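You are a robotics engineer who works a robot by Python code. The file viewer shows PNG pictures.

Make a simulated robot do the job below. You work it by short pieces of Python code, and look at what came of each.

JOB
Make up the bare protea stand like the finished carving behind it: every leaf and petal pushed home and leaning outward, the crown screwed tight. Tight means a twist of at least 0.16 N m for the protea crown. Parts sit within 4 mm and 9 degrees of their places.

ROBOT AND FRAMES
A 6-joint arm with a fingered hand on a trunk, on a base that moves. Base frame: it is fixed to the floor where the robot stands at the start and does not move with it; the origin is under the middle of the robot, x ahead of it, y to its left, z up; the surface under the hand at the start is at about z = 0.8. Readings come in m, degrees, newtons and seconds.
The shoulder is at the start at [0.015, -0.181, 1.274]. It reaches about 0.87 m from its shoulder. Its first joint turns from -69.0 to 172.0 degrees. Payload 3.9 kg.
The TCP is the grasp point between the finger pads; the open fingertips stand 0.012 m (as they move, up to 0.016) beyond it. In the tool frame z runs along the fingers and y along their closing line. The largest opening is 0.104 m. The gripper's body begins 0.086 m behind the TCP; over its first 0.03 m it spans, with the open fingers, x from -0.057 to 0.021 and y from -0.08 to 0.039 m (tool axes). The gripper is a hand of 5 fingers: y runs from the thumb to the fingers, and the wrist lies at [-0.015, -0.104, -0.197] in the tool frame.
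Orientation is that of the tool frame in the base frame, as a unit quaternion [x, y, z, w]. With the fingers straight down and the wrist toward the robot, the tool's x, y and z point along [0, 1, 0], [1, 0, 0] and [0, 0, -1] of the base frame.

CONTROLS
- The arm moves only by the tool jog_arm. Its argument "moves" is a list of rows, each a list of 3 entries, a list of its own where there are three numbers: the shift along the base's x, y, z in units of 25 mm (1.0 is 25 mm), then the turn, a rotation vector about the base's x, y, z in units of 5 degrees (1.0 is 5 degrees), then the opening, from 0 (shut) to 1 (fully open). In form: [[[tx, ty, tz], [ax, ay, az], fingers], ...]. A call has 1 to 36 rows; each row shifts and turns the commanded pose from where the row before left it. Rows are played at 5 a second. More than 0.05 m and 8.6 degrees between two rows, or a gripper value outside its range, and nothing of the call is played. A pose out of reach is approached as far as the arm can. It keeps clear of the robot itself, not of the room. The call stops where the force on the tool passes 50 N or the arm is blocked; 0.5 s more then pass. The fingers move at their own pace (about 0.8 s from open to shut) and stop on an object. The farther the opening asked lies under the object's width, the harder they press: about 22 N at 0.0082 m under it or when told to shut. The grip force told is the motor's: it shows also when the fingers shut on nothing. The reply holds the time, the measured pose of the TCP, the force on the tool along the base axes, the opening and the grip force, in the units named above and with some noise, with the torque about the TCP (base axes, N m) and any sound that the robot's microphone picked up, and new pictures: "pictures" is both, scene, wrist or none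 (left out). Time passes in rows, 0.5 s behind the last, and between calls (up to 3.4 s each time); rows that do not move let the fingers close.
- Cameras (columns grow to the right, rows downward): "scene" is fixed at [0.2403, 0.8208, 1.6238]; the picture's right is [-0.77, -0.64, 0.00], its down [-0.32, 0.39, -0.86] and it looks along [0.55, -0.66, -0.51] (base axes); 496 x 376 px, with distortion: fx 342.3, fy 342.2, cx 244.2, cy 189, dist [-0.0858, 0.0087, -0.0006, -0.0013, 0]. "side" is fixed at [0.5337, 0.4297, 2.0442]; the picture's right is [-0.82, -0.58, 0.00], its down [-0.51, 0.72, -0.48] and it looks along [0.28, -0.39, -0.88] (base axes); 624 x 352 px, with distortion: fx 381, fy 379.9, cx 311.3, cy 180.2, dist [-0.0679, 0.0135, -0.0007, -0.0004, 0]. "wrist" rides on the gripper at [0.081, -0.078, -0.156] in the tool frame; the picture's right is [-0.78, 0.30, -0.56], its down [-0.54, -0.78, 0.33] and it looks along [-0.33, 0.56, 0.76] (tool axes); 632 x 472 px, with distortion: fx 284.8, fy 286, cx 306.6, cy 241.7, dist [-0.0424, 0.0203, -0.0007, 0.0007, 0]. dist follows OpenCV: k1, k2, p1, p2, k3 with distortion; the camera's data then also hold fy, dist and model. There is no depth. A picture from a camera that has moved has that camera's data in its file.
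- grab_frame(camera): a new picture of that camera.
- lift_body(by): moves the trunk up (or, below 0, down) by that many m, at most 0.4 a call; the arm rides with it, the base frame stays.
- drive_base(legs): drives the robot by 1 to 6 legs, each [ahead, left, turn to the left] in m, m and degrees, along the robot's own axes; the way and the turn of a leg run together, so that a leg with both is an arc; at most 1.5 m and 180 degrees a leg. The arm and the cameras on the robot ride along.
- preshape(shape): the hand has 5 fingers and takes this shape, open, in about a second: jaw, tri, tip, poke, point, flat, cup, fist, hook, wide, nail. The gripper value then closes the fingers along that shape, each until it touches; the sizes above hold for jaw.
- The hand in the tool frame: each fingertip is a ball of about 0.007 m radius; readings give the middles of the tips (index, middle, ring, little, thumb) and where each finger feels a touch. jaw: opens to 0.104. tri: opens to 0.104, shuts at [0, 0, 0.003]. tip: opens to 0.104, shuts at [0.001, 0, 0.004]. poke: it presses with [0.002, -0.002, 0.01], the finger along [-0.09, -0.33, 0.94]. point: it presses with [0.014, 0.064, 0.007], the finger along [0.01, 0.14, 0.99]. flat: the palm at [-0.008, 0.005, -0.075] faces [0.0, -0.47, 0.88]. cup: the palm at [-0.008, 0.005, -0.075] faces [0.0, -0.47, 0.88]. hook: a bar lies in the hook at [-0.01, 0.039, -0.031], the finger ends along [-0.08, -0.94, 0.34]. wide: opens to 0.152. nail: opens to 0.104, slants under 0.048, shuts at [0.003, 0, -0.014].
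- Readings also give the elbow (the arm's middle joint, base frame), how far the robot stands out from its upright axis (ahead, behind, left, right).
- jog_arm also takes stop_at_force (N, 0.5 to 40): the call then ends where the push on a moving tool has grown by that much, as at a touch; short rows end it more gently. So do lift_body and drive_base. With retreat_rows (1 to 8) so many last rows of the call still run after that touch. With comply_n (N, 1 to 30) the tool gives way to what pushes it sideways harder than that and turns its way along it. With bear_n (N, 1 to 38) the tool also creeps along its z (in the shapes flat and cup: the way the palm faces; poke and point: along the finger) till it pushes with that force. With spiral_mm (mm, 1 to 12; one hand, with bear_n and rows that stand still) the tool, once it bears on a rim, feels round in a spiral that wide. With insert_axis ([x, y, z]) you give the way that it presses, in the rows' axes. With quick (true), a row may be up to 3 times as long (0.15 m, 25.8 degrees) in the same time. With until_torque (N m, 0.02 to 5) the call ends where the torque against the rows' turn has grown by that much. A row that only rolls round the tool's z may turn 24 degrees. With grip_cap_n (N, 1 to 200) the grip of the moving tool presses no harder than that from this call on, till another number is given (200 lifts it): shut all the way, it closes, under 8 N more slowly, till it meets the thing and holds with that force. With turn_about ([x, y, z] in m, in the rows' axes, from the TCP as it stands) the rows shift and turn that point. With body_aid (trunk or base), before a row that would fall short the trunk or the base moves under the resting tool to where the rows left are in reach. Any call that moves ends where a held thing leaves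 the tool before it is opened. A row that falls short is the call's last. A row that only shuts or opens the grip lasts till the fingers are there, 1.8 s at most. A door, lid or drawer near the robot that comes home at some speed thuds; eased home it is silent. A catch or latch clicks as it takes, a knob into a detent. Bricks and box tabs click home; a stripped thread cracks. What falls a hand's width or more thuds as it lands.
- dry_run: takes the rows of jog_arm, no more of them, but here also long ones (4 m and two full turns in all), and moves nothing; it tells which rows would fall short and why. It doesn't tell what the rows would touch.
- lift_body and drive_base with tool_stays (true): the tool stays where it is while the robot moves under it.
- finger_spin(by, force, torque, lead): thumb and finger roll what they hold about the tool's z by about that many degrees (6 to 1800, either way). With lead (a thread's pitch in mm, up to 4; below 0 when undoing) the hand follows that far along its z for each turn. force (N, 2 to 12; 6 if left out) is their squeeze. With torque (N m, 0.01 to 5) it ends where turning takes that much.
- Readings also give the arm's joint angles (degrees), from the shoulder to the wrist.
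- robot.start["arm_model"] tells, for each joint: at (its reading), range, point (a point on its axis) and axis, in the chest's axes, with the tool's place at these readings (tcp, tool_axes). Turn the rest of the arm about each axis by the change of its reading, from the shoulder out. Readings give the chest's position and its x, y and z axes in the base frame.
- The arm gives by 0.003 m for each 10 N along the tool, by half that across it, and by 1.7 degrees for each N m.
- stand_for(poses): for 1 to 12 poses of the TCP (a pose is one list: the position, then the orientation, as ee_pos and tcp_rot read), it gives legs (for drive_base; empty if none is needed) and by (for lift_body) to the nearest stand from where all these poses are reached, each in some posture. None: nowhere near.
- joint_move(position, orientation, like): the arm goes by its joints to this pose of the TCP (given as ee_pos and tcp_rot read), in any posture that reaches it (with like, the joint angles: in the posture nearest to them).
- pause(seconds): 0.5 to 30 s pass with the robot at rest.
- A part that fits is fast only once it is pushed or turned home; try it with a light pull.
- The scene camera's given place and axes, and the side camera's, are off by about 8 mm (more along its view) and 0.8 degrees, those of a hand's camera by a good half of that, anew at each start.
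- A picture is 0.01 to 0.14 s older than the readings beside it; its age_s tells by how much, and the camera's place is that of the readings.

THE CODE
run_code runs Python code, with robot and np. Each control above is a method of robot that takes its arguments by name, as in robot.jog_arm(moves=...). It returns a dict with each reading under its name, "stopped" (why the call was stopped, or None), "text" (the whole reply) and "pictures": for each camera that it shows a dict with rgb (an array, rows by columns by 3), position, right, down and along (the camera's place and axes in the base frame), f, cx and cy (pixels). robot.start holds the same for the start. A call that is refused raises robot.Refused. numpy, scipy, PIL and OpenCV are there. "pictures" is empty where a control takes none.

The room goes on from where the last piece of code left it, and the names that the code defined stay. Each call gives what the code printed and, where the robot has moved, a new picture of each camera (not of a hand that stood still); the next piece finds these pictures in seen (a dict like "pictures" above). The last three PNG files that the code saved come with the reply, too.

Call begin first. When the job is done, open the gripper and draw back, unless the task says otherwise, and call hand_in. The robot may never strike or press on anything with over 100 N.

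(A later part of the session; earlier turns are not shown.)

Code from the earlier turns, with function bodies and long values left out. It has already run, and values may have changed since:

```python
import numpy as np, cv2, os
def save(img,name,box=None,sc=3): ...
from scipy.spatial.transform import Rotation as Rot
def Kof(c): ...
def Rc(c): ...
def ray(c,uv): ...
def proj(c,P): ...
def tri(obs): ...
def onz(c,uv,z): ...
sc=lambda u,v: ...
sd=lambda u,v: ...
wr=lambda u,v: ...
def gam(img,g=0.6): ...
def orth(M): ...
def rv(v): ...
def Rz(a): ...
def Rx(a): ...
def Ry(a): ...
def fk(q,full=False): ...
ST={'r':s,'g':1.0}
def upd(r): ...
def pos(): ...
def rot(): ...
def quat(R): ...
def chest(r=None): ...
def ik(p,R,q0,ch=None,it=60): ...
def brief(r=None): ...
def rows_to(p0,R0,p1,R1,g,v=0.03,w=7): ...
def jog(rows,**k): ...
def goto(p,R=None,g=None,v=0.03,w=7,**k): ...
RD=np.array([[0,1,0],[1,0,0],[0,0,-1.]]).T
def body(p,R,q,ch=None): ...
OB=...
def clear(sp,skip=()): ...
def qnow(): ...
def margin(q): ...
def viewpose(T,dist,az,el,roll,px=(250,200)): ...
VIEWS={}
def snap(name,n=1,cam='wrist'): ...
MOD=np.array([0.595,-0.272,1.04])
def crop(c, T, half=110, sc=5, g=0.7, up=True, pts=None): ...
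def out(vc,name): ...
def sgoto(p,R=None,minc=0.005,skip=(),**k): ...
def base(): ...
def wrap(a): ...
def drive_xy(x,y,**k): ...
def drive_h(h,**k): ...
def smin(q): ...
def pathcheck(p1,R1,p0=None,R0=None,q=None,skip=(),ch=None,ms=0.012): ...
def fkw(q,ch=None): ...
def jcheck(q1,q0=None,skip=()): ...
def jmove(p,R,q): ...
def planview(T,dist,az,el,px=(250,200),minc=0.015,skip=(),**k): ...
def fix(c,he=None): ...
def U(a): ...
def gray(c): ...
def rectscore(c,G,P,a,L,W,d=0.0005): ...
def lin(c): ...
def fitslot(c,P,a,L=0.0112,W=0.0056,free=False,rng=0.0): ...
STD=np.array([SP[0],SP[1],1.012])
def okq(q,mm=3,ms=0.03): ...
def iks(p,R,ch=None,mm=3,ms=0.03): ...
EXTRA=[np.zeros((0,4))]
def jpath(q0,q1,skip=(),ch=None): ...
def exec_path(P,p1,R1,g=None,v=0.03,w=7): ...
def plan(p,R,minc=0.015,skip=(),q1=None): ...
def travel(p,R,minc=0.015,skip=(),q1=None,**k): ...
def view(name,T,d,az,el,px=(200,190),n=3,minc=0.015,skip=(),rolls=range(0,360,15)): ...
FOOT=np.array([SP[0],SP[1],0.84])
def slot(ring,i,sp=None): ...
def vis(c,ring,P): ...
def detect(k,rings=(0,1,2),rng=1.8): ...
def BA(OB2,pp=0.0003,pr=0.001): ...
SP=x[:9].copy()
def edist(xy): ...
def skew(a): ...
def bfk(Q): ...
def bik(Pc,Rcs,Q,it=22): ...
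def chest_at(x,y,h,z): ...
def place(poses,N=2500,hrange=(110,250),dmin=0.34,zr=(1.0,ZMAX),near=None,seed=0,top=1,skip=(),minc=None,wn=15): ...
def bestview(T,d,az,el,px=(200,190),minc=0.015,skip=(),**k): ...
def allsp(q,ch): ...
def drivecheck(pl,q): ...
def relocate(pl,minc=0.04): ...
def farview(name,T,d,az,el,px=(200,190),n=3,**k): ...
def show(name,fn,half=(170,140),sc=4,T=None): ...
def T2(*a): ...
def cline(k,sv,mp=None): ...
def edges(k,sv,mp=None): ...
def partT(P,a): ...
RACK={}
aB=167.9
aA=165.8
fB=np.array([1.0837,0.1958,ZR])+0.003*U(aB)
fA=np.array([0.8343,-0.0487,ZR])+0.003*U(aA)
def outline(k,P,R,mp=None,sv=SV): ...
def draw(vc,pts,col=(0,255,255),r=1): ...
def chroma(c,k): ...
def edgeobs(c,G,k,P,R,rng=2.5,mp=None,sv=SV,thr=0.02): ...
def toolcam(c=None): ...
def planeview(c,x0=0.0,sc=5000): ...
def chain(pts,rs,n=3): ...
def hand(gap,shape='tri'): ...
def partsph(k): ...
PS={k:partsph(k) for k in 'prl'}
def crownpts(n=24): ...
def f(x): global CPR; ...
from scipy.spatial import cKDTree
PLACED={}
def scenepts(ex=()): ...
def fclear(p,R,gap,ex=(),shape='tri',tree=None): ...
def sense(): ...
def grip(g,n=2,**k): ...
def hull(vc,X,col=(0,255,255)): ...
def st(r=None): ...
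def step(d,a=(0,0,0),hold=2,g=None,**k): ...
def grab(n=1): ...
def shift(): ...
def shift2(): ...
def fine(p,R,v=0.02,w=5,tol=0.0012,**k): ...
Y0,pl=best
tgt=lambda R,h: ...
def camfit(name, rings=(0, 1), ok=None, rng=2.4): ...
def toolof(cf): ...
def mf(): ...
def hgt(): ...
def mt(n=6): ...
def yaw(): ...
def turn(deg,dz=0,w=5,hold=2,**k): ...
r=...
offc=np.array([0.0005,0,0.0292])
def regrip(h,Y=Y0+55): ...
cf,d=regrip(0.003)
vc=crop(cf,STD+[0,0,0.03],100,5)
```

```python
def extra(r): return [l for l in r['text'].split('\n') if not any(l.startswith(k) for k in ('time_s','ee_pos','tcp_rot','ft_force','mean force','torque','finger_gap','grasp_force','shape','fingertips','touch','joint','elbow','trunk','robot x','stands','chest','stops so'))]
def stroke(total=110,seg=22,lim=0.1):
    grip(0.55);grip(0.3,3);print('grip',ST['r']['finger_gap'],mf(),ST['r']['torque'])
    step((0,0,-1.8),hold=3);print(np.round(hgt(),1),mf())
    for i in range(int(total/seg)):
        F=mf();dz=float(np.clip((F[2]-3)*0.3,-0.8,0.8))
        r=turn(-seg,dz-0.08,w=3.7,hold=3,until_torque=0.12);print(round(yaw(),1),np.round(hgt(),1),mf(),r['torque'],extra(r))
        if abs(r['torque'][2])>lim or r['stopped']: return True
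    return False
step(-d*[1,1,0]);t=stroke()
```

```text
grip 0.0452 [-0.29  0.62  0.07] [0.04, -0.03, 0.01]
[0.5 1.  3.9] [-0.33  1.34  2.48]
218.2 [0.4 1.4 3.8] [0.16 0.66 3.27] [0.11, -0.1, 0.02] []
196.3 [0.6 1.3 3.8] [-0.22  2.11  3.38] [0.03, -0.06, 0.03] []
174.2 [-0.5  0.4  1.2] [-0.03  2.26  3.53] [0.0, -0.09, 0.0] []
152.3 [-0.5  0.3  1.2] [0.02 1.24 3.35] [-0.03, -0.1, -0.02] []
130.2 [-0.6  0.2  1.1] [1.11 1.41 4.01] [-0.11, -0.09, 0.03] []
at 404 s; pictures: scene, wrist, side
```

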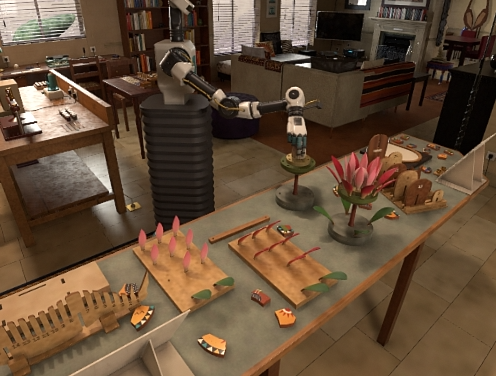

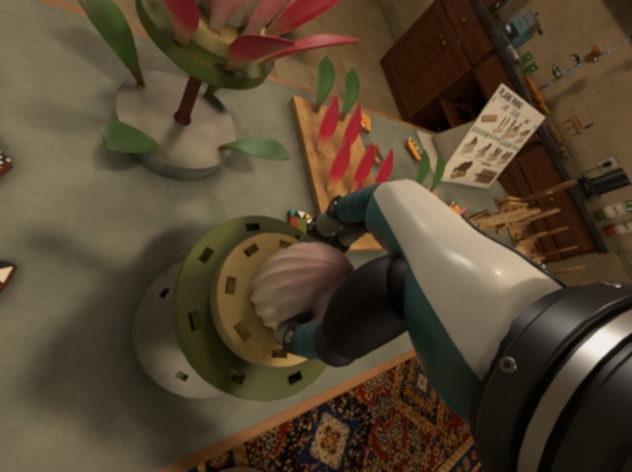

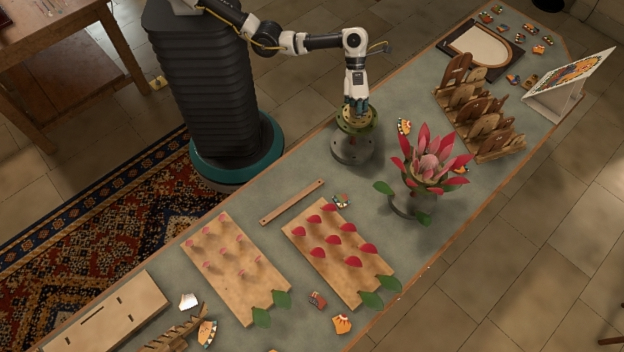

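```python
nst=1
for k in range(4):
    step((0,0,1.0),hold=1);grip(0.5,1);grip(0.72,3)
    cf,d=regrip(0.0015);step(-d*[1,1,0]);nst+=1
    t=stroke()
    if t: break
print(nst,t)
```

```text
vis err [0.7 1.6 0.5] 8 0.14
grip 0.0454 [ 0.17 -0.07  0.31] [0.03, -0.06, -0.05]
[0.2 0.4 1.4] [0.43 1.   3.73]
217.9 [-0.3  0.3  1.4] [1.8  2.01 4.51] [0.05, -0.05, 0.05] []
195.7 [-0.3  0.4  1.4] [0.42 2.73 1.66] [0.04, -0.07, 0.0] []
173.8 [-0.3 -0.2  1.2] [0.12 3.61 2.76] [0.02, -0.12, 0.06] []
151.8 [-0.2  0.5  1.2] [0.23 3.95 3.23] [-0.05, -0.16, 0.01] []
130.0 [-0.2  0.7  1.2] [1.92 4.28 3.03] [-0.08, -0.06, 0.06] []
vis err [ 0.3 -0.6 -0.3] 8 0.1
grip 0.0459 [-0.13  0.63  0.1 ] [0.01, -0.04, -0.01]
[-0.2 -0.3  1.4] [0.11 2.13 3.57]
217.9 [-0.2 -0.5  1.5] [1.42 3.1  3.6 ] [0.02, -0.04, 0.01] []
196.1 [-0.5 -0.1  1.4] [1.26 2.69 3.14] [0.03, -0.07, 0.06] []
173.9 [-0.1 -0.5  1.4] [-1.37  3.76  2.77] [0.01, 0.0, 0.07] []
152.0 [-0.3 -0.   1.4] [1.16 4.39 2.83] [-0.02, -0.1, 0.04] []
129.9 [ 0.7 -0.3  1. ] [0.49 3.47 1.82] [-0.03, -0.06, -0.01] []
vis err [-0.3  0.4  0. ] 8 0.14
grip 0.0456 [ 0.02 -0.03  0.28] [0.05, -0.06, -0.04]
[ 1.7 -0.7  0.9] [-0.23  0.85  2.48]
217.9 [ 1.8 -1.5  0.9] [0.92 0.63 1.06] [0.1, -0.09, 0.04] []
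195.7 [ 1.3 -0.3  0. ] [-2.07  0.68  2.53] [0.01, -0.03, 0.04] []
174.1 [ 0.9 -0.5  0. ] [-1.13  1.52  1.95] [-0.02, -0.03, 0.05] []
152.0 [ 0.6 -0.4  0. ] [-0.45  1.65  1.26] [-0.06, -0.04, 0.04] []
130.0 [ 0.3  0.  -0.2] [-0.63  1.61  4.73] [-0.07, -0.07, 0.03] []
vis err [-0.6 -0.8 -0.4] 8 0.15
grip 0.0452 [ 0.07  0.68 -0.06] [0.02, 0.01, 0.0]
[ 0.6 -0.7  1.4] [-0.65  2.27  1.62]
218.2 [ 0.1 -0.5  1.4] [-0.63  2.34  2.85] [-0.01, -0.01, 0.01] []
196.0 [ 0.5 -0.8  1.2] [-1.38  3.18  3.97] [-0.02, -0.02, 0.02] []
174.1 [ 0.3 -1.   1.1] [1.62 3.11 5.21] [0.0, -0.07, -0.01] []
152.1 [ 0.2 -1.   1.4] [2.47 3.07 3.87] [0.01, -0.03, 0.02] []
130.0 [ 0.4 -1.   1.3] [1.68 1.64 3.61] [-0.01, -0.04, 0.07] []
5 False
at 495 s; pictures: scene, wrist, side
```

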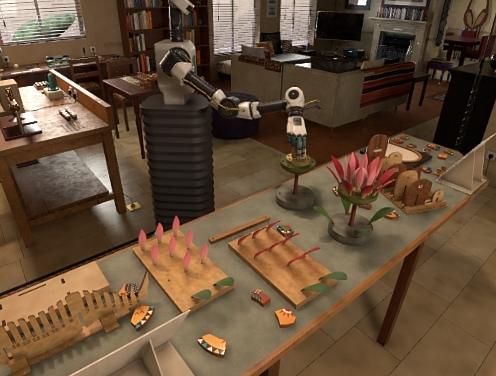

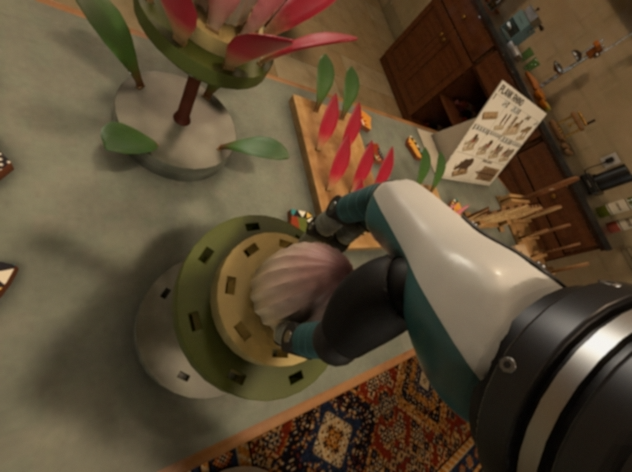

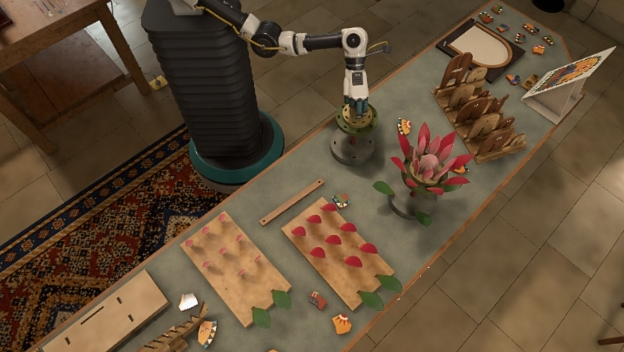

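```python
for i in range(5):
    step((0,0,1.0),hold=3);print(np.round(hgt(),1),mf())
    if mf()[2]<-3: break
eng=mf()[2]<-3
step((0,0,-1.5),hold=2);print('engaged',eng)
if eng:
  for k in range(3):
    grip(0.5,1);grip(0.72,3)
    cf,d=regrip(0.001);step(-d*[1,1,0]);nst+=1
    t=stroke()
    if t: break
    step((0,0,1.0),hold=1)
print(nst,t)
```

```text
[-0.  -1.1  1.2] [2.11 0.39 2.39]
[ 0.1 -0.9  1.4] [ 1.68 -1.14  0.28]
[-0.2 -0.7  1.5] [ 2.43 -1.84 -0.31]
[-0.2 -0.7  1.5] [ 1.61 -1.84 -0.1 ]
[ 0.  -0.7  1.8] [ 0.   -1.58 -2.98]
engaged False
5 False
at 501 s; pictures: scene, wrist, side
```

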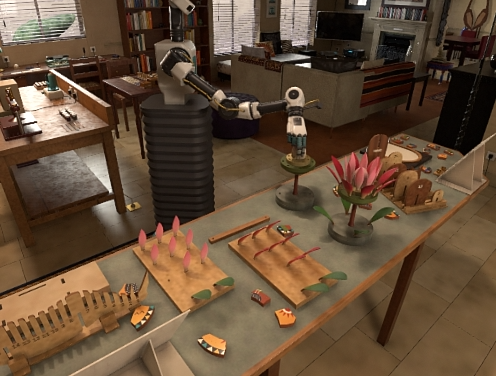

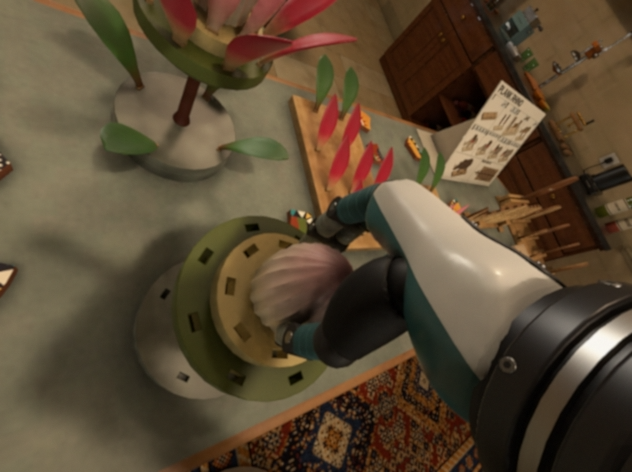

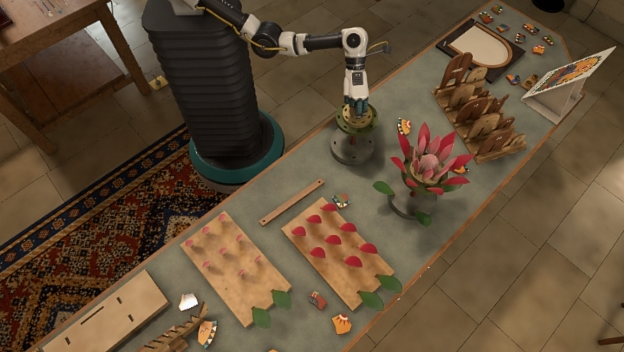

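```python
for k in range(4):
    grip(0.5,1);grip(0.72,3)
    cf,d=regrip(0.001);step(-d*[1,1,0]);nst+=1
    t=stroke()
    if t: break
    step((0,0,1.0),hold=1)
print(nst,t)
```

```text
vis err [-0.4 -1.  -2.5] 8 0.09
grip 0.0447 [-0.66 -0.05  0.  ] [0.03, 0.0, -0.04]
[ 0.9 -0.9 -2.4] [-0.49  0.76  2.37]
217.7 [ 0.8 -1.2 -2.4] [-1.18  1.13  1.29] [-0.01, 0.01, -0.01] []
195.7 [ 0.  -0.9 -0.9] [-1.19  1.23  2.88] [-0.01, -0.01, 0.03] []
174.0 [-0.1 -1.  -0.9] [-2.38  0.19  1.8 ] [-0.02, 0.01, 0.06] []
151.8 [-0.8 -0.6 -0.9] [ 0.84 -0.82  1.69] [-0.07, -0.07, 0.02] []
130.0 [-0.9 -0.4 -1. ] [-2.6  -1.48  1.44] [-0.07, -0.1, 0.04] []
vis err [ 0.1 -0.5 -1.4] 8 0.07
grip 0.0456 [0.48 0.26 0.05] [0.01, 0.01, 0.0]
[ 0.4 -0.1 -0.5] [0.98 0.58 2.5 ]
218.0 [ 0.1 -0.4 -0.6] [1.22 0.36 2.62] [0.0, -0.01, 0.0] []
196.1 [-0.5 -0.3 -0.6] [ 2.03 -0.06  3.02] [-0.03, -0.04, 0.02] []
173.8 [-0.7 -0.2 -0.7] [1.07 0.11 3.06] [0.01, -0.01, 0.05] []
152.3 [-1.  -0.2 -0.7] [ 1.97 -0.34  2.82] [-0.07, -0.03, 0.01] []
129.9 [-0.8  0.4 -0.7] [0.61 0.56 3.32] [0.05, 0.01, 0.03] []
vis err [-1.  -0.7  0.2] 8 0.13
grip 0.0469 [-0.16 -0.14  0.26] [-0.04, 0.04, -0.04]
[0.7 0.1 1.2] [-0.35  0.44  1.01]
218.0 [0.8 0.5 0.5] [0.02 1.35 4.26] [0.0, -0.03, 0.05] []
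195.9 [ 0.5 -0.   0.5] [0.47 0.58 3.68] [-0.01, -0.06, 0.02] []
174.0 [ 0.4 -2.5  0.4] [-1.51  0.45  3.18] [-0.03, -0.02, 0.03] []
152.1 [-0.1 -2.3  0.3] [-1.92 -0.53  2.66] [-0.02, -0.02, 0.01] []
130.0 [-0.6 -1.4  0.9] [-3.92 -1.41  2.91] [0.02, 0.03, 0.07] []
vis err [-0.9 -0.2  0.6] 8 0.15
grip 0.0449 [ 0.33 -0.47  0.08] [0.01, -0.04, 0.03]
[0.1 0.8 1.1] [-0.78  1.27  2.58]
217.8 [-0.1  0.8  1.2] [-0.92  1.29  2.59] [0.0, -0.01, 0.03] []
196.1 [ 0.8 -0.6  0.8] [-2.87  0.81  1.73] [0.02, -0.01, 0.03] []
174.0 [ 0.7 -0.7  0.9] [-1.67  1.51  2.62] [-0.03, -0.05, 0.02] []
152.0 [ 0.4 -1.   0.7] [-1.18  0.78  3.74] [0.0, -0.02, 0.01] []
129.8 [ 0.8 -0.5  0.6] [-2.37  1.83  4.52] [0.01, -0.01, 0.03] []
9 False
at 593 s; pictures: scene, wrist, side
```

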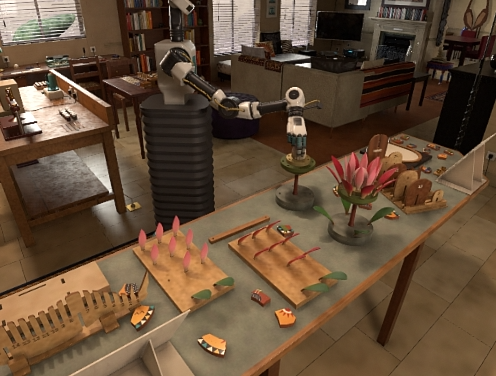

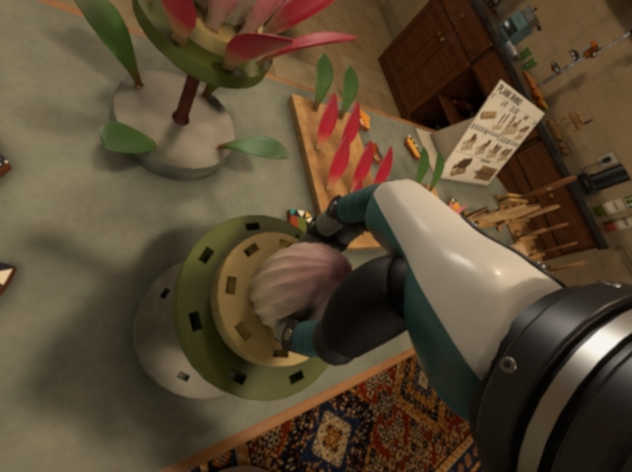

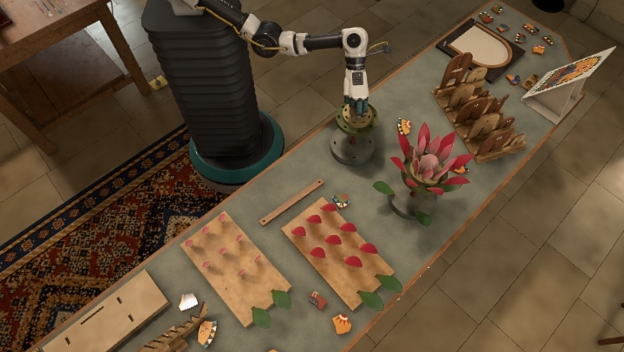

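```python
grip(0.5,1);grip(0.72,3)
cf,d=regrip(0.003)
vc=crop(cf,STD+[0,0,0.03],100,5);hull(vc,crownpts(48)+[SP[0],SP[1],SP[2]+0.003]);out(vc,'a.png')
EXTRA[0]=np.zeros((0,4))
fine(pos()+[0,0,0.075],rot());OB['stand']=(SP[0],SP[1],0.08,1.02);OB['crown']=(SP[0],SP[1],0.03,1.095)
QS=qnow();PSV=(pos(),rot())
c=view('gap0',STD+[0,0,0.01],0.22,10,6,px=(200,170))
if c: out(crop(c,STD+[0,0,0.02],(100,70),6),'b.png')
```

```text
vis err [-0.2  0.4  0.5] 8 0.13
t 610.0 p [ 0.9207 -0.2385  1.0685] F [0.4, 0.2, -0.7] T [-0.02, 0.01, -0.02] gap 0.0774 gf 0.0 q [-8.0, 42.9, 0.0, 94.0, -52.1, -32.1, 56.9]
at 610 s; pictures: scene, wrist, side, a.png, b.png
```

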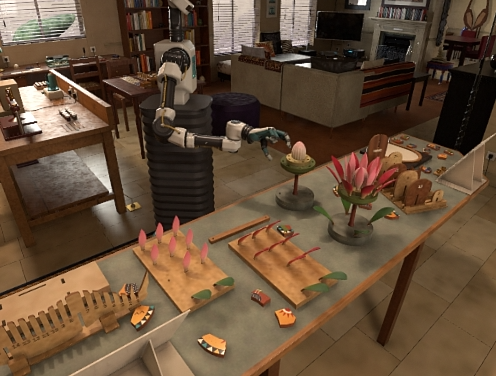

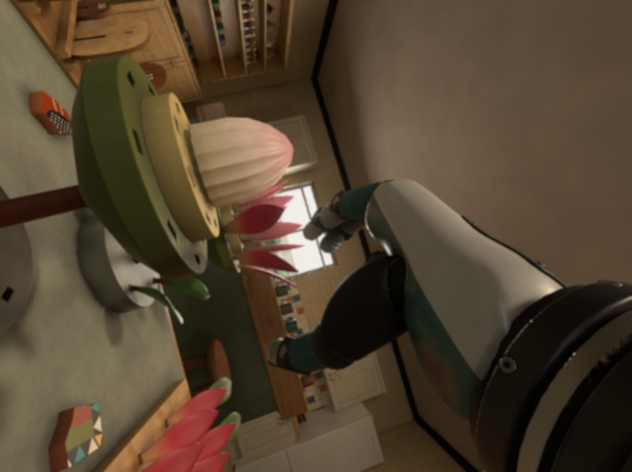

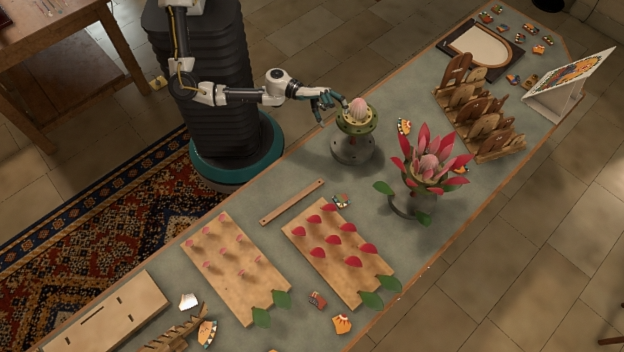

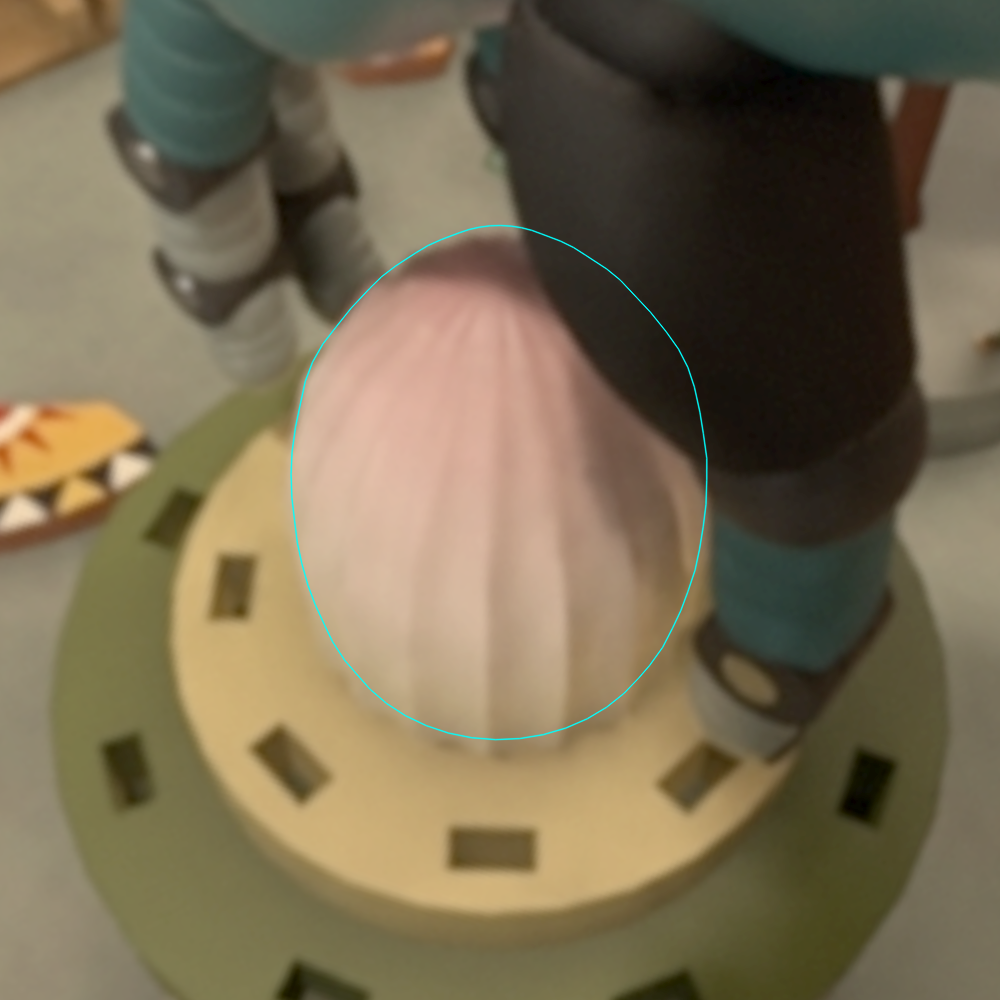

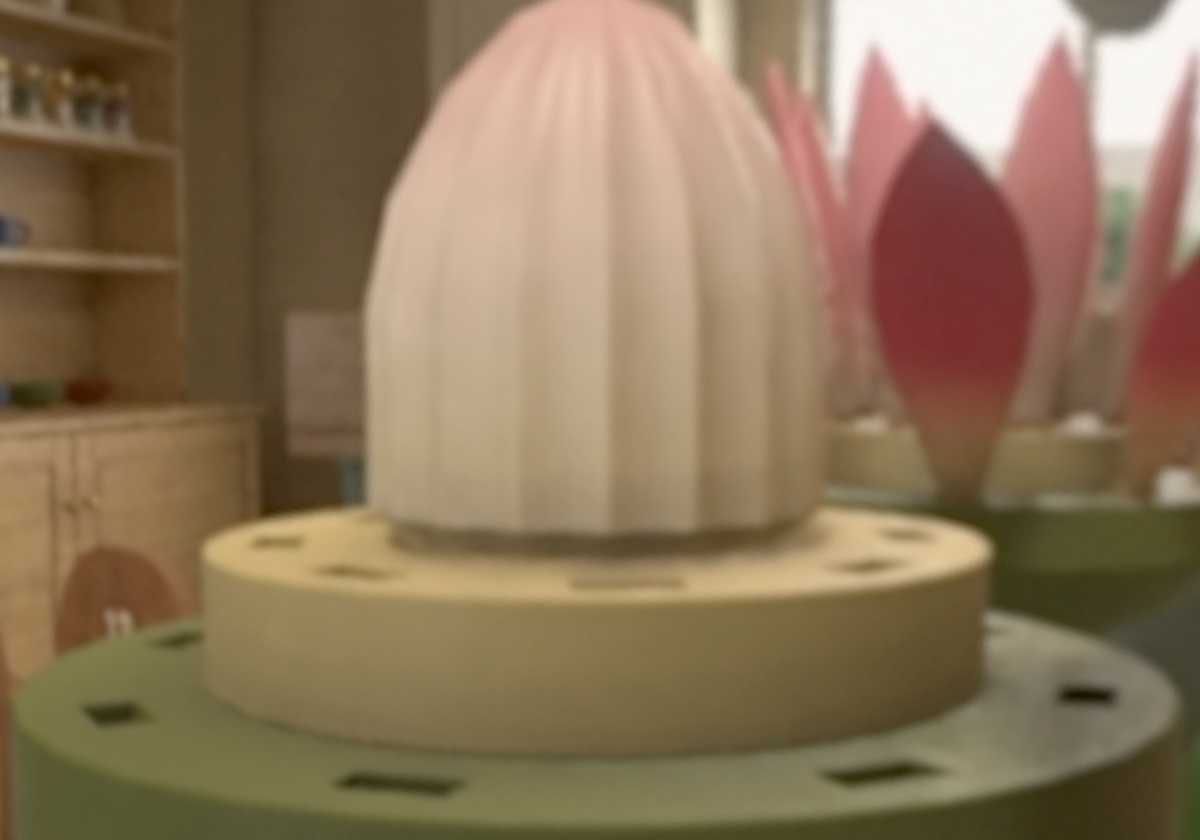

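```python
travel(*PSV,minc=0.005)
for k in range(5):
    grip(0.72,2)
    cf,d=regrip(0.0);step(-d*[1,1,0]);nst+=1
    t=stroke()
    if t: break
    step((0,0,1.0),hold=1);grip(0.5,1)
print(nst,t)
```

```text
vis err [ 0.6 -0.2 -1.3] 8 0.1
grip 0.0451 [-0.73 -0.22  0.2 ] [0.03, -0.02, 0.02]
[ 0.1 -0.5 -1.9] [-0.79  0.5   3.81]
218.2 [-0.3 -0.5 -2. ] [-0.87  0.82  3.15] [0.03, -0.04, 0.03] []
196.4 [-0.  -0.2 -2. ] [-3.67  0.3   2.1 ] [0.0, -0.02, 0.04] []
174.5 [ 0.6  0.1 -2. ] [-1.28 -1.1   2.68] [-0.06, -0.05, 0.13] []
10 True
at 630 s; pictures: scene, wrist, side
```

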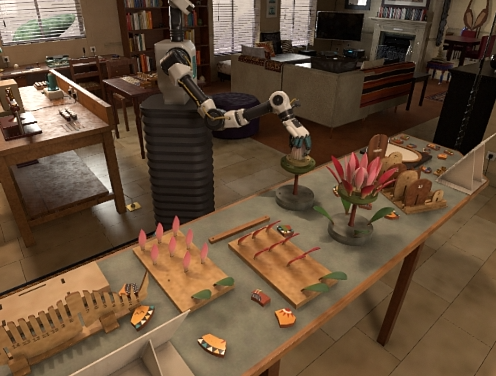

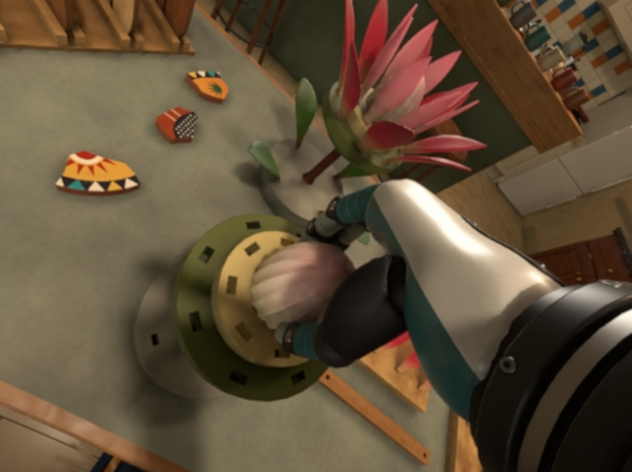

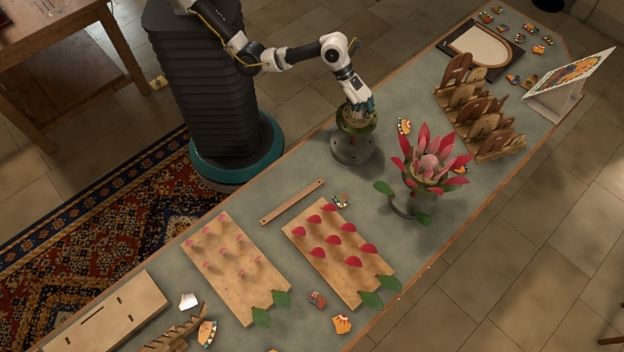

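```python
print(mt(10),mf())
for i in range(14):
    r=turn(-2,0,w=1,hold=2);T=mt(8);print(round(yaw(),1),T,mf(),extra(r))
    if T[2]>0.215: break
print(mt(16));snap('crt',2);cf,o,e=camfit('crt');print(np.degrees(Rot.from_matrix(toolof(cf)[1]@rot().T).as_rotvec()),e.std())
```

```text
[-0.027 -0.075  0.143] [-1.71 -1.4   2.87]
172.5 [-0.0325 -0.1025  0.1538] [-1.61  0.94  4.52] []
170.3 [-0.0463 -0.1163  0.1812] [0.73 0.99 4.95] []
168.6 [-0.0537 -0.0825  0.1937] [-3.16  0.28  2.72] []
166.5 [-0.0475 -0.0938  0.2125] [-3.89  0.45  2.92] []
164.7 [-0.0612 -0.1025  0.2337] [-1.43  1.66  4.66] []
[-0.0394 -0.1081  0.235 ]
[ 0.1207 -0.1358  0.1397] 0.18082724320582516
at 668 s; pictures: scene, wrist, side
```

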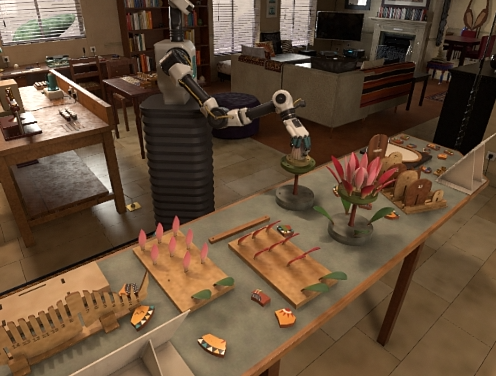

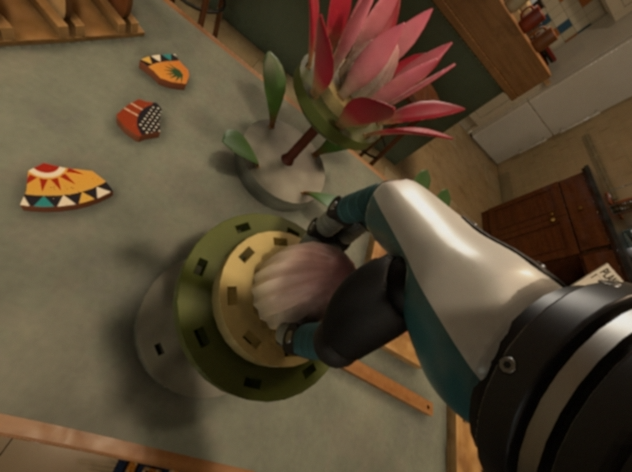

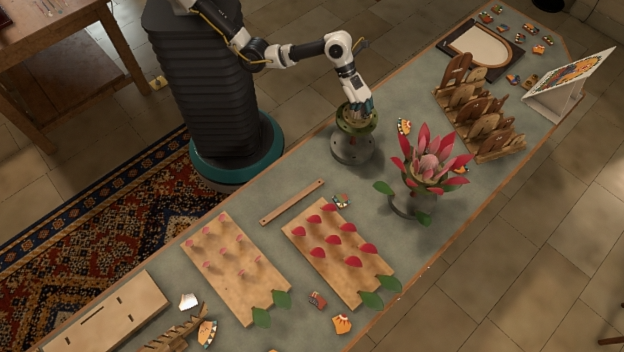

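```python
grip(0.45,2);grip(0.72,3);print(mt(12),mf())
fine(pos()+[0,0,0.09],rot());brief()
CRP=np.array([SP[0],SP[1],SP[2]])
def standpts():
    o=[]
    for z,r in [(SP[2],0.05),(SP[2],0.04),(SP[2]-0.008,0.05),(SP[3],0.074),(SP[3],0.062),(SP[3]-0.008,0.074),(SP[3]-0.016,0.074),(SP[3]-0.026,0.06),(SP[3]-0.036,0.045),(SP[3]-0.046,0.028),(SP[3]-0.056,0.012)]+[(z,0.009) for z in np.arange(0.84,0.95,0.01)]+[(SP[7],r) for r in (0.02,0.035,0.05,0.065,0.08)]+[(SP[7]-0.015,0.081),(SP[7]-0.03,0.081)]:
        n=max(8,int(r*6.28/0.006));o+=[np.array([SP[0],SP[1],z])+r*U(a) for a in np.arange(n)*360/n]
    return np.array(o)
# finished carving: centre and slot angle
vm1=crop(fix(VIEWS['m1']),MOD-[0,0,0.03],150,4);vm2=crop(fix(VIEWS['m2']),MOD-[0,0,0.03],150,4)
va=show('a0',None);v12=crop(fix(VIEWS['s12']),FOOT,105,3)
print(tri([(va,np.array((959,258.))),(fix(VIEWS['s12']),np.array((259,24.))),(fix(VIEWS['b4']),np.array((590,310.)))][:2]))
print(tri([(va,np.array((748,90.))),(fix(VIEWS['crt']),np.array((305,192.)))]))
out(vm1,'a.png');out(vm2,'b.png')
```

```text
[ 0.     -0.0008 -0.0025] [-0.12 -0.08 -0.04]
t 680.8 p [ 0.8862 -0.335   1.135 ] F [-0.2, 0.6, 0.4] T [-0.01, 0.01, 0.01] gap 0.075 gf 0.1 q [49.2, 21.6, 0.0, 74.7, -7.6, -95.8, 35.7]  
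(array([ 0.5908, -0.2749,  0.8394]), [1.5, 0.7])
(array([ 0.7174, -0.2815,  0.9338]), [0.7, 0.3])
at 681 s; pictures: scene, wrist, side, a.png, b.png
```

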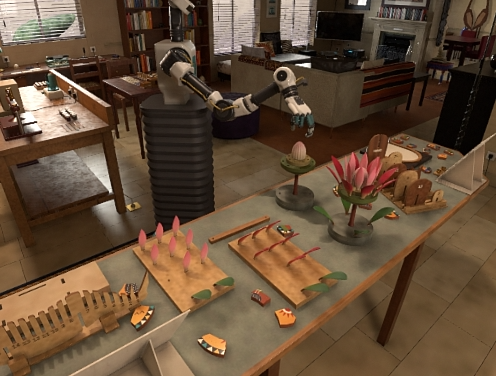

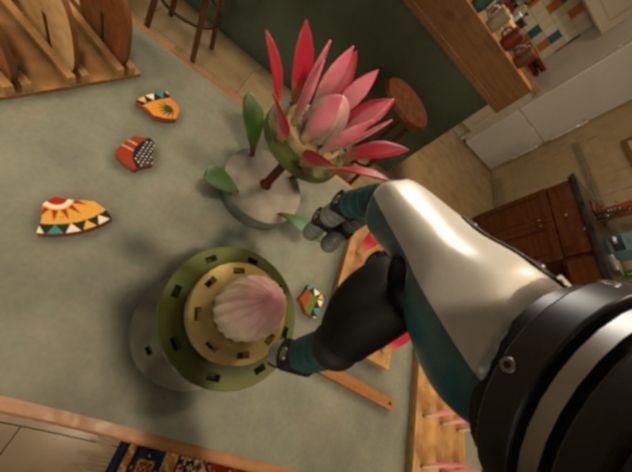

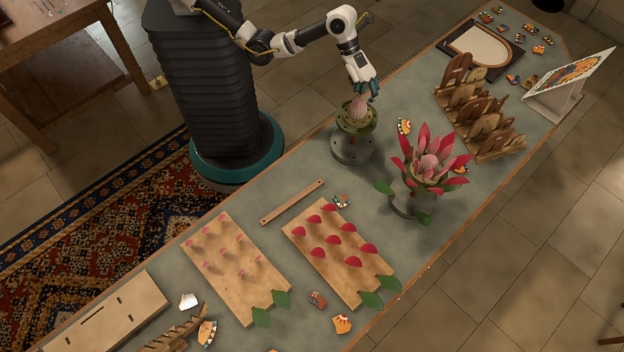

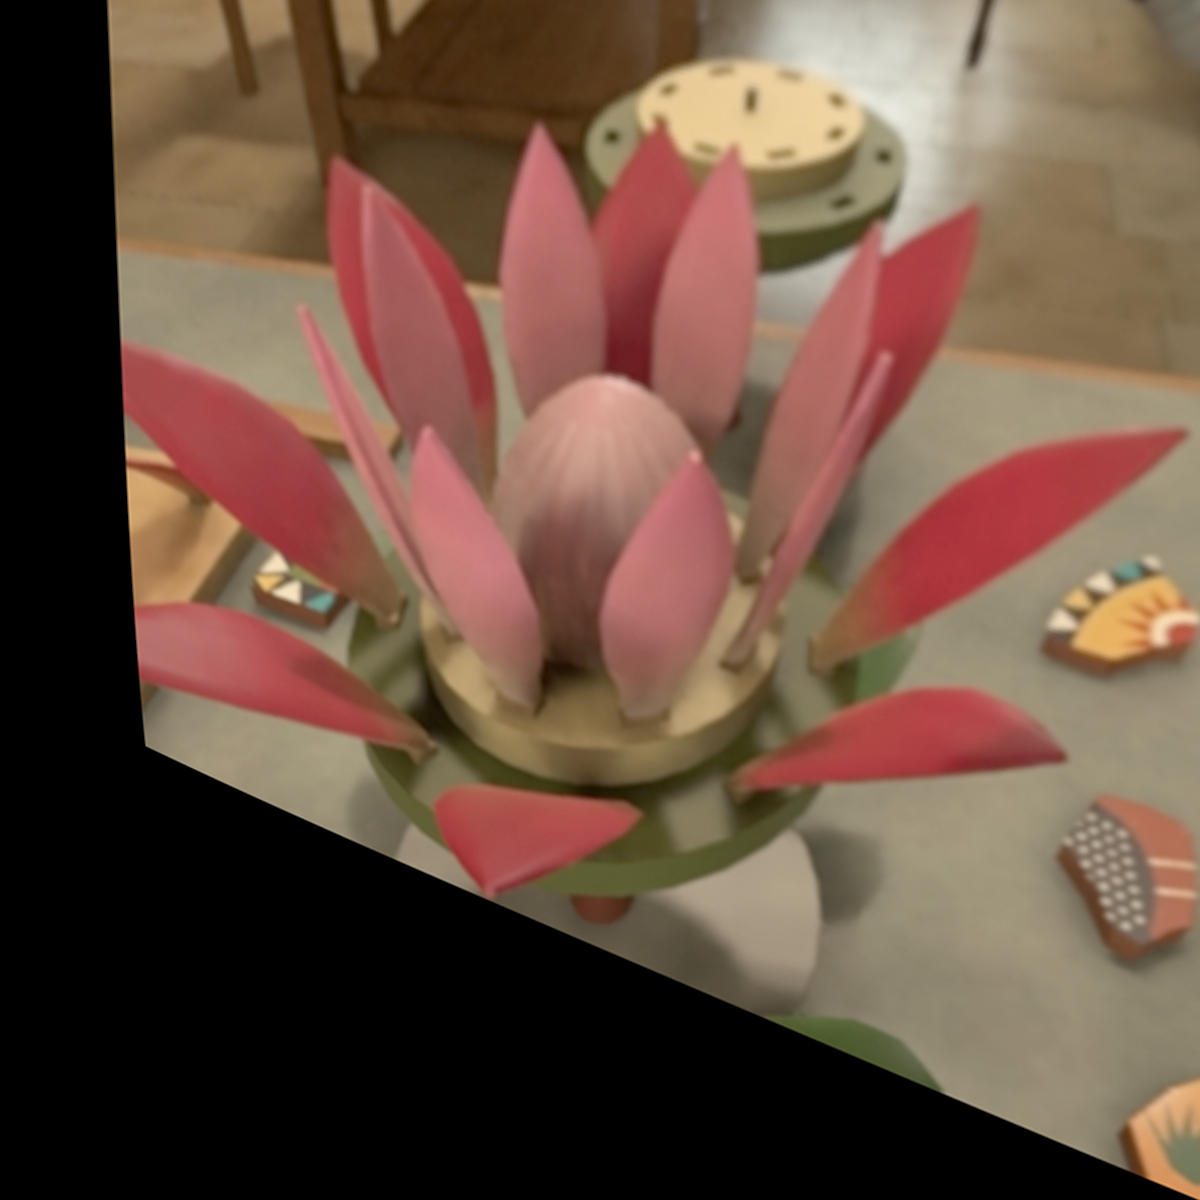

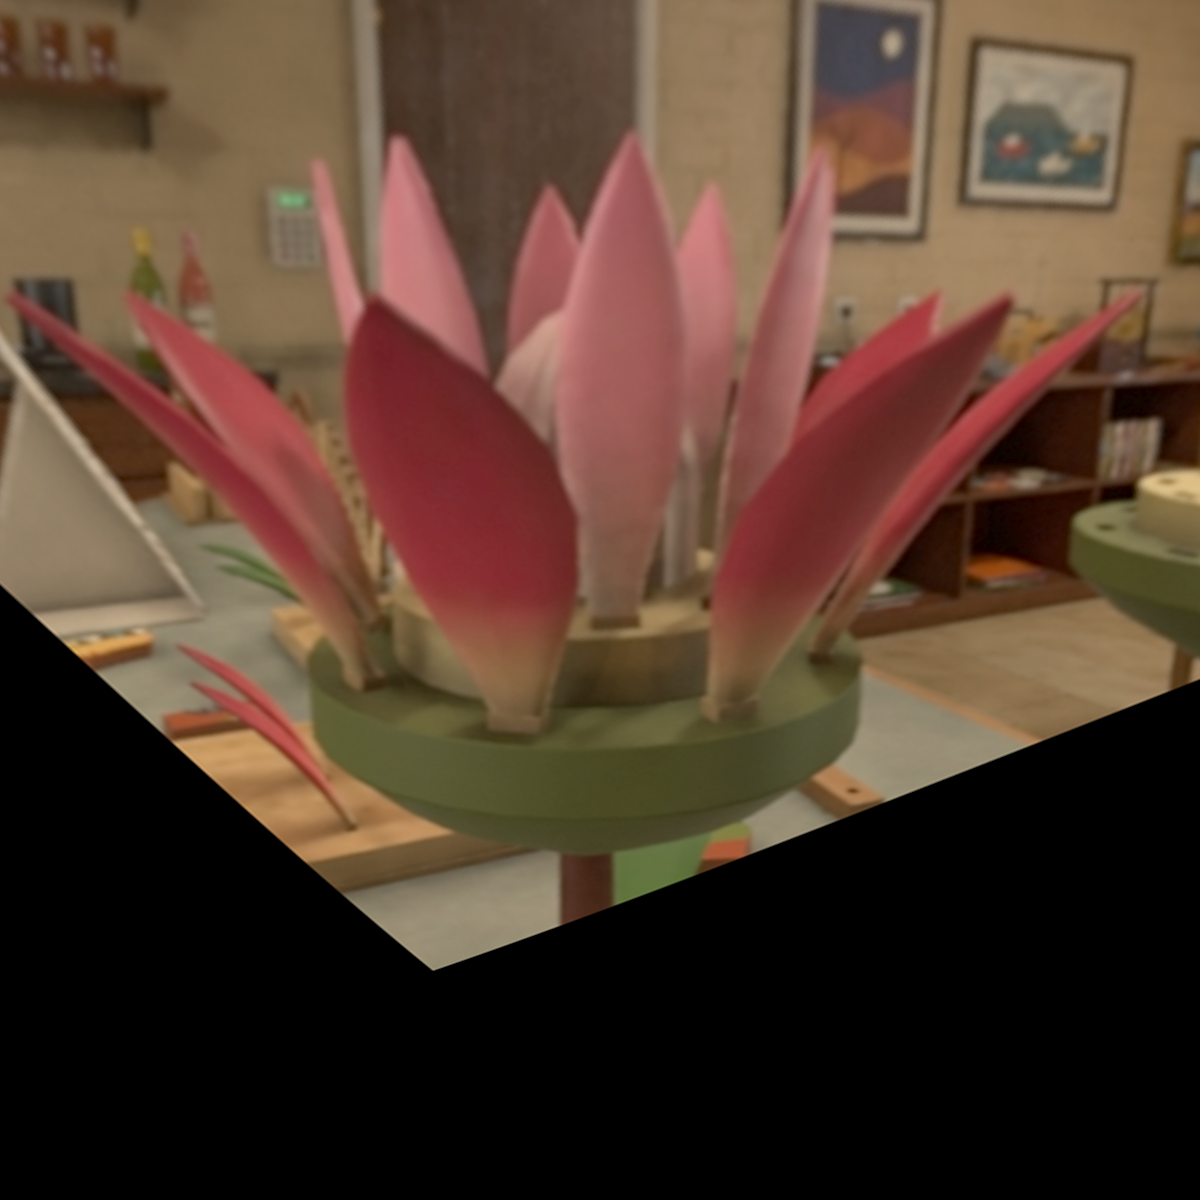

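```python
MC=np.array([0.591,-0.275,0])
for nm,a,b in [('p',(695,453),(399,135)),('p',(888,353),(631,131)),('p',(880,222),(823,146)),('p',(428,425),(318,159)),('p',(735,145),(712,181)),('p',(540,121),(550,183)),('r',(1066,757),(373,296)),('r',(1187,432),(1011,296)),('r',(980,205),(1138,294)),('r',(492,893),(9,296))]:
    P,e=tri([(vm1,np.array(a,float)),(vm2,np.array(b,float))]);d=P-MC;print(nm,P,e,round(np.hypot(d[0],d[1]),4),round(np.degrees(np.arctan2(d[1],d[0])),1))
```

```text
p [ 0.5295 -0.2894  1.1217] [3.8, 3.4] 0.0632 -166.9
p [ 0.5584 -0.327   1.1216] [6.6, 6.7] 0.0614 -122.0
p [ 0.607  -0.3329  1.1215] [3.7, 3.8] 0.06 -74.5
p [ 0.5356 -0.2418  1.1217] [6.4, 4.9] 0.0646 149.1
p [ 0.6169 -0.2969  1.1249] [47.0, 42.9] 0.034 -40.2
p [ 0.6043 -0.2533  1.1306] [73.8, 58.6] 0.0254 58.6
r [ 0.4876 -0.3526  1.091 ] [4.1, 4.9] 0.1293 -143.1
r [ 0.5736 -0.4007  1.091 ] [3.4, 4.7] 0.1269 -97.9
r [ 0.6686 -0.3747  1.0913] [4.1, 5.1] 0.1263 -52.1
r [ 0.4615 -0.2572  1.0904] [2.6, 2.2] 0.1308 172.2
at 681 s; pictures: none, as the robot has not moved
```

```python
MC=np.array([0.592,-0.273,0]);OB['model']=(MC[0],MC[1],0.135,1.125)
def modelpts():
    d=MC-[SP[0],SP[1],0];o=[standpts()+d,crownpts()+CRP+d]
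    for r,k,n in ((0,'p',8),(1,'r',8),(2,'l',4)):
        for i in range(n): P,a=slot(r,i);o.append(PS[k]@Rz(a).T+P+d)
    return np.vstack(o)
def boardpts(f,a):
    return np.array([f+u*U(a)+v*U(a-90) for u in np.arange(-0.03,0.325,0.006) for v in np.arange(-0.029,0.162,0.006)])
STATIC=np.vstack([standpts(),crownpts()+CRP,modelpts(),boardpts(fA,aA),boardpts(fB,aB)])
def scenepts(ex=(),placed=None,rack=None):
    D={**(RACK if rack is None else rack),**(PLACED if placed is None else placed)}
    return np.vstack([STATIC]+[PS[n[0]]@Rz(a).T+P for n,(P,a) in D.items() if n not in ex])
def graspT(k,s_,psi=0,side=1,tau=0):
    c,th=cline(k,[s_]);c=c[0];th=th[0];t=np.array([np.sin(th),0,np.cos(th)]);n=np.array([np.cos(th),0,-np.sin(th)])
    y=side*n;z=rv(n*np.radians(psi))@(-t);R=np.array([np.cross(y,z),y,z]).T@Rx(tau)
    return c-0.0037*R[:,2],R
def W(Pa,G,dz=0): P,a=Pa;return P+Rz(a)@G[0]+[0,0,dz],Rz(a)@G[1]
def hclear(p,R,gap,tree):
    H=hand(gap);X=H[:,:3]@R.T+p;d,_=tree.query(X);d=np.minimum(d-0.002,X[:,2]-0.803)-H[:,3];return d.min()
def selfclear(k,G,gap=0.004):
    H=hand(gap);H=H[H[:,2]<-0.015];X=H[:,:3]@G[1].T+G[0];return (cKDTree(PS[k]).query(X)[0]-0.002-H[:,3]).min()
full={f'p{i}':slot(0,i) for i in range(1,8)}
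tS=cKDTree(scenepts(placed=full,rack={}));tR=cKDTree(scenepts(['p4']))
for s_ in (0.45,0.5,0.55,0.6,0.65):
  for side in (1,-1):
    G=graspT('p',s_,0,side);print(s_,side,'self',round(selfclear('p',G),4),'stand',round(min(hclear(*W(slot(0,0),G,dz),0.014,tS) for dz in (0,0.01,0.02,0.04)),4),'rack',round(min(hclear(*W(RACK['p4'],G,dz),0.02,tR) for dz in (0,0.01,0.02,0.04)),4))
G=graspT('p',0.58,0,1)
for i in range(8):
    pl=place([W(slot(0,i),G,0.04),W(slot(0,i),G)],N=4000,hrange=(100,260),wn=3);print(i,round(slot(0,i)[1]),None if pl is None else ({k:np.round(v,2) for k,v in pl.items() if k in 'xyhzS'},np.round(pl['q'][1])))
```

```text
0.45 1 self 0.0041 stand 0.006 rack 0.0104
0.45 -1 self 0.0036 stand -0.0069 rack 0.0105
0.5 1 self 0.006 stand 0.0085 rack 0.0122
0.5 -1 self 0.0056 stand -0.0066 rack 0.0122
0.55 1 self 0.0078 stand 0.0111 rack 0.014
0.55 -1 self 0.0076 stand -0.0049 rack 0.0141
0.6 1 self 0.0078 stand 0.014 rack 0.016
0.6 -1 self 0.0077 stand -0.0025 rack 0.016
0.65 1 self 0.0078 stand 0.0176 rack 0.0181
0.65 -1 self 0.0076 stand 0.0013 rack 0.0181
0 15 None
1 60 ({'x': np.float64(1.29), 'y': np.float64(-0.96), 'h': np.float64(164.81), 'z': np.float64(1.34), 'S': np.float64(9.82)}, array([  62.,   27.,    0.,   39.,  -10., -100.,   79.]))
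2 105 ({'x': np.float64(1.47), 'y': np.float64(-0.8), 'h': np.float64(193.07), 'z': np.float64(1.34), 'S': np.float64(13.08)}, array([ 50.,  42.,   0.,  52.,   7., -97.,  59.]))
3 150 ({'x': np.float64(1.6), 'y': np.float64(-0.46), 'h': np.float64(216.3), 'z': np.float64(1.34), 'S': np.float64(17.03)}, array([ 53.,  34.,   0.,  53.,   5., -94.,  42.]))
4 195 ({'x': np.float64(1.57), 'y': np.float64(-0.29), 'h': np.float64(216.3), 'z': np.float64(1.34), 'S': np.float64(21.04)}, array([ 60.,  15.,   0.,  51.,   4., -90.,  11.]))
5 240 ({'x': np.float64(1.59), 'y': np.float64(-0.36), 'h': np.float64(216.3), 'z': np.float64(1.34), 'S': np.float64(15.39)}, array([ 61.,  22.,   0.,  51.,  25., -95., -35.]))
6 285 ({'x': np.float64(1.48), 'y': np.float64(0.05), 'h': np.float64(257.92), 'z': np.float64(1.34), 'S': np.float64(11.49)}, array([ 55.,  32.,   0.,  58.,  36., -99., -40.]))
7 330 ({'x': np.float64(1.49), 'y': np.float64(-0.1), 'h': np.float64(254.25), 'z': np.float64(1.34), 'S': np.float64(3.29)}, array([  24.,   57.,    0.,   96.,   82., -107.,  -61.]))
at 681 s; pictures: none, as the robot has not moved
```

```python
def setgap(gap): return gap/0.104
def overlay(vc,k,P,R,col=(0,255,255),ten=True):
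    X=outline(k,P,R,sv=np.linspace(0.0,1,40));n=len(X)//2;uv=(proj(vc,np.vstack([X[:n],X[n:][::-1]]))*16).astype(np.int32)
    cv2.polylines(vc['rgb'],[uv],False,col,1,cv2.LINE_AA,4)
def rect(vc,P,R,L,Wd,z=0,col=(255,255,0)):
    X=np.array([[sx*Wd/2,sy*L/2,z] for sx,sy in ((1,1),(1,-1),(-1,-1),(-1,1))])@R.T+P
    cv2.polylines(vc['rgb'],[(proj(vc,X)*16).astype(np.int32)],True,col,1,cv2.LINE_AA,4)
name='p0';G=graspT('p',0.56,0,1)
pg,Rg=W(RACK[name],G);pre=pg-0.06*Rg[:,2]
grip(0.2)
pl=place([(pre+[0,0,0.04],Rg),(pg,Rg),(pg+[0,0,0.06],Rg)],hrange=(130,240),wn=10);print(pl)
relocate(pl);travel(pre+[0,0,0.04],Rg,minc=0.0);fine(pre,Rg);brief()
c=fix(snap('g0',2));P,a=RACK[name];vc=crop(c,P+[0,0,0.05],90,6);overlay(vc,'p',P,Rz(a));rect(vc,P,Rz(a),0.012,0.006);out(vc,'a.png')
```

```text
{'x': np.float64(1.678143874005115), 'y': np.float64(-0.1124803993730944), 'h': np.float64(197.28179136639204), 'z': np.float64(1.3429), 'S': np.float64(22.0), 'cost': np.float64(18.63638444313488), 'q': [array([ 29.1821,  33.2356,   0.    ,  77.9732,  22.0974, -87.894 ,  21.2298]), array([ 23.3487,  29.0186,   0.    ,  69.9773,  18.9765, -74.3079,  20.4785]), array([ 24.079 ,  32.405 ,   0.    ,  78.8492,  21.7369, -83.6542,  22.628 ])], 'stay': False, 'cl': (np.float64(0.1115783973603694), 'rackB')}
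t 692.5 p [1.0532 0.2042 0.9442] F [-0.5, 0.1, -0.4] T [0.0, -0.02, -0.02] gap 0.0208 gf 0.0 q [27.1, 31.9, 0.0, 75.1, 20.7, -82.9, 21.0]
at 693 s; pictures: scene, wrist, side, a.png
```

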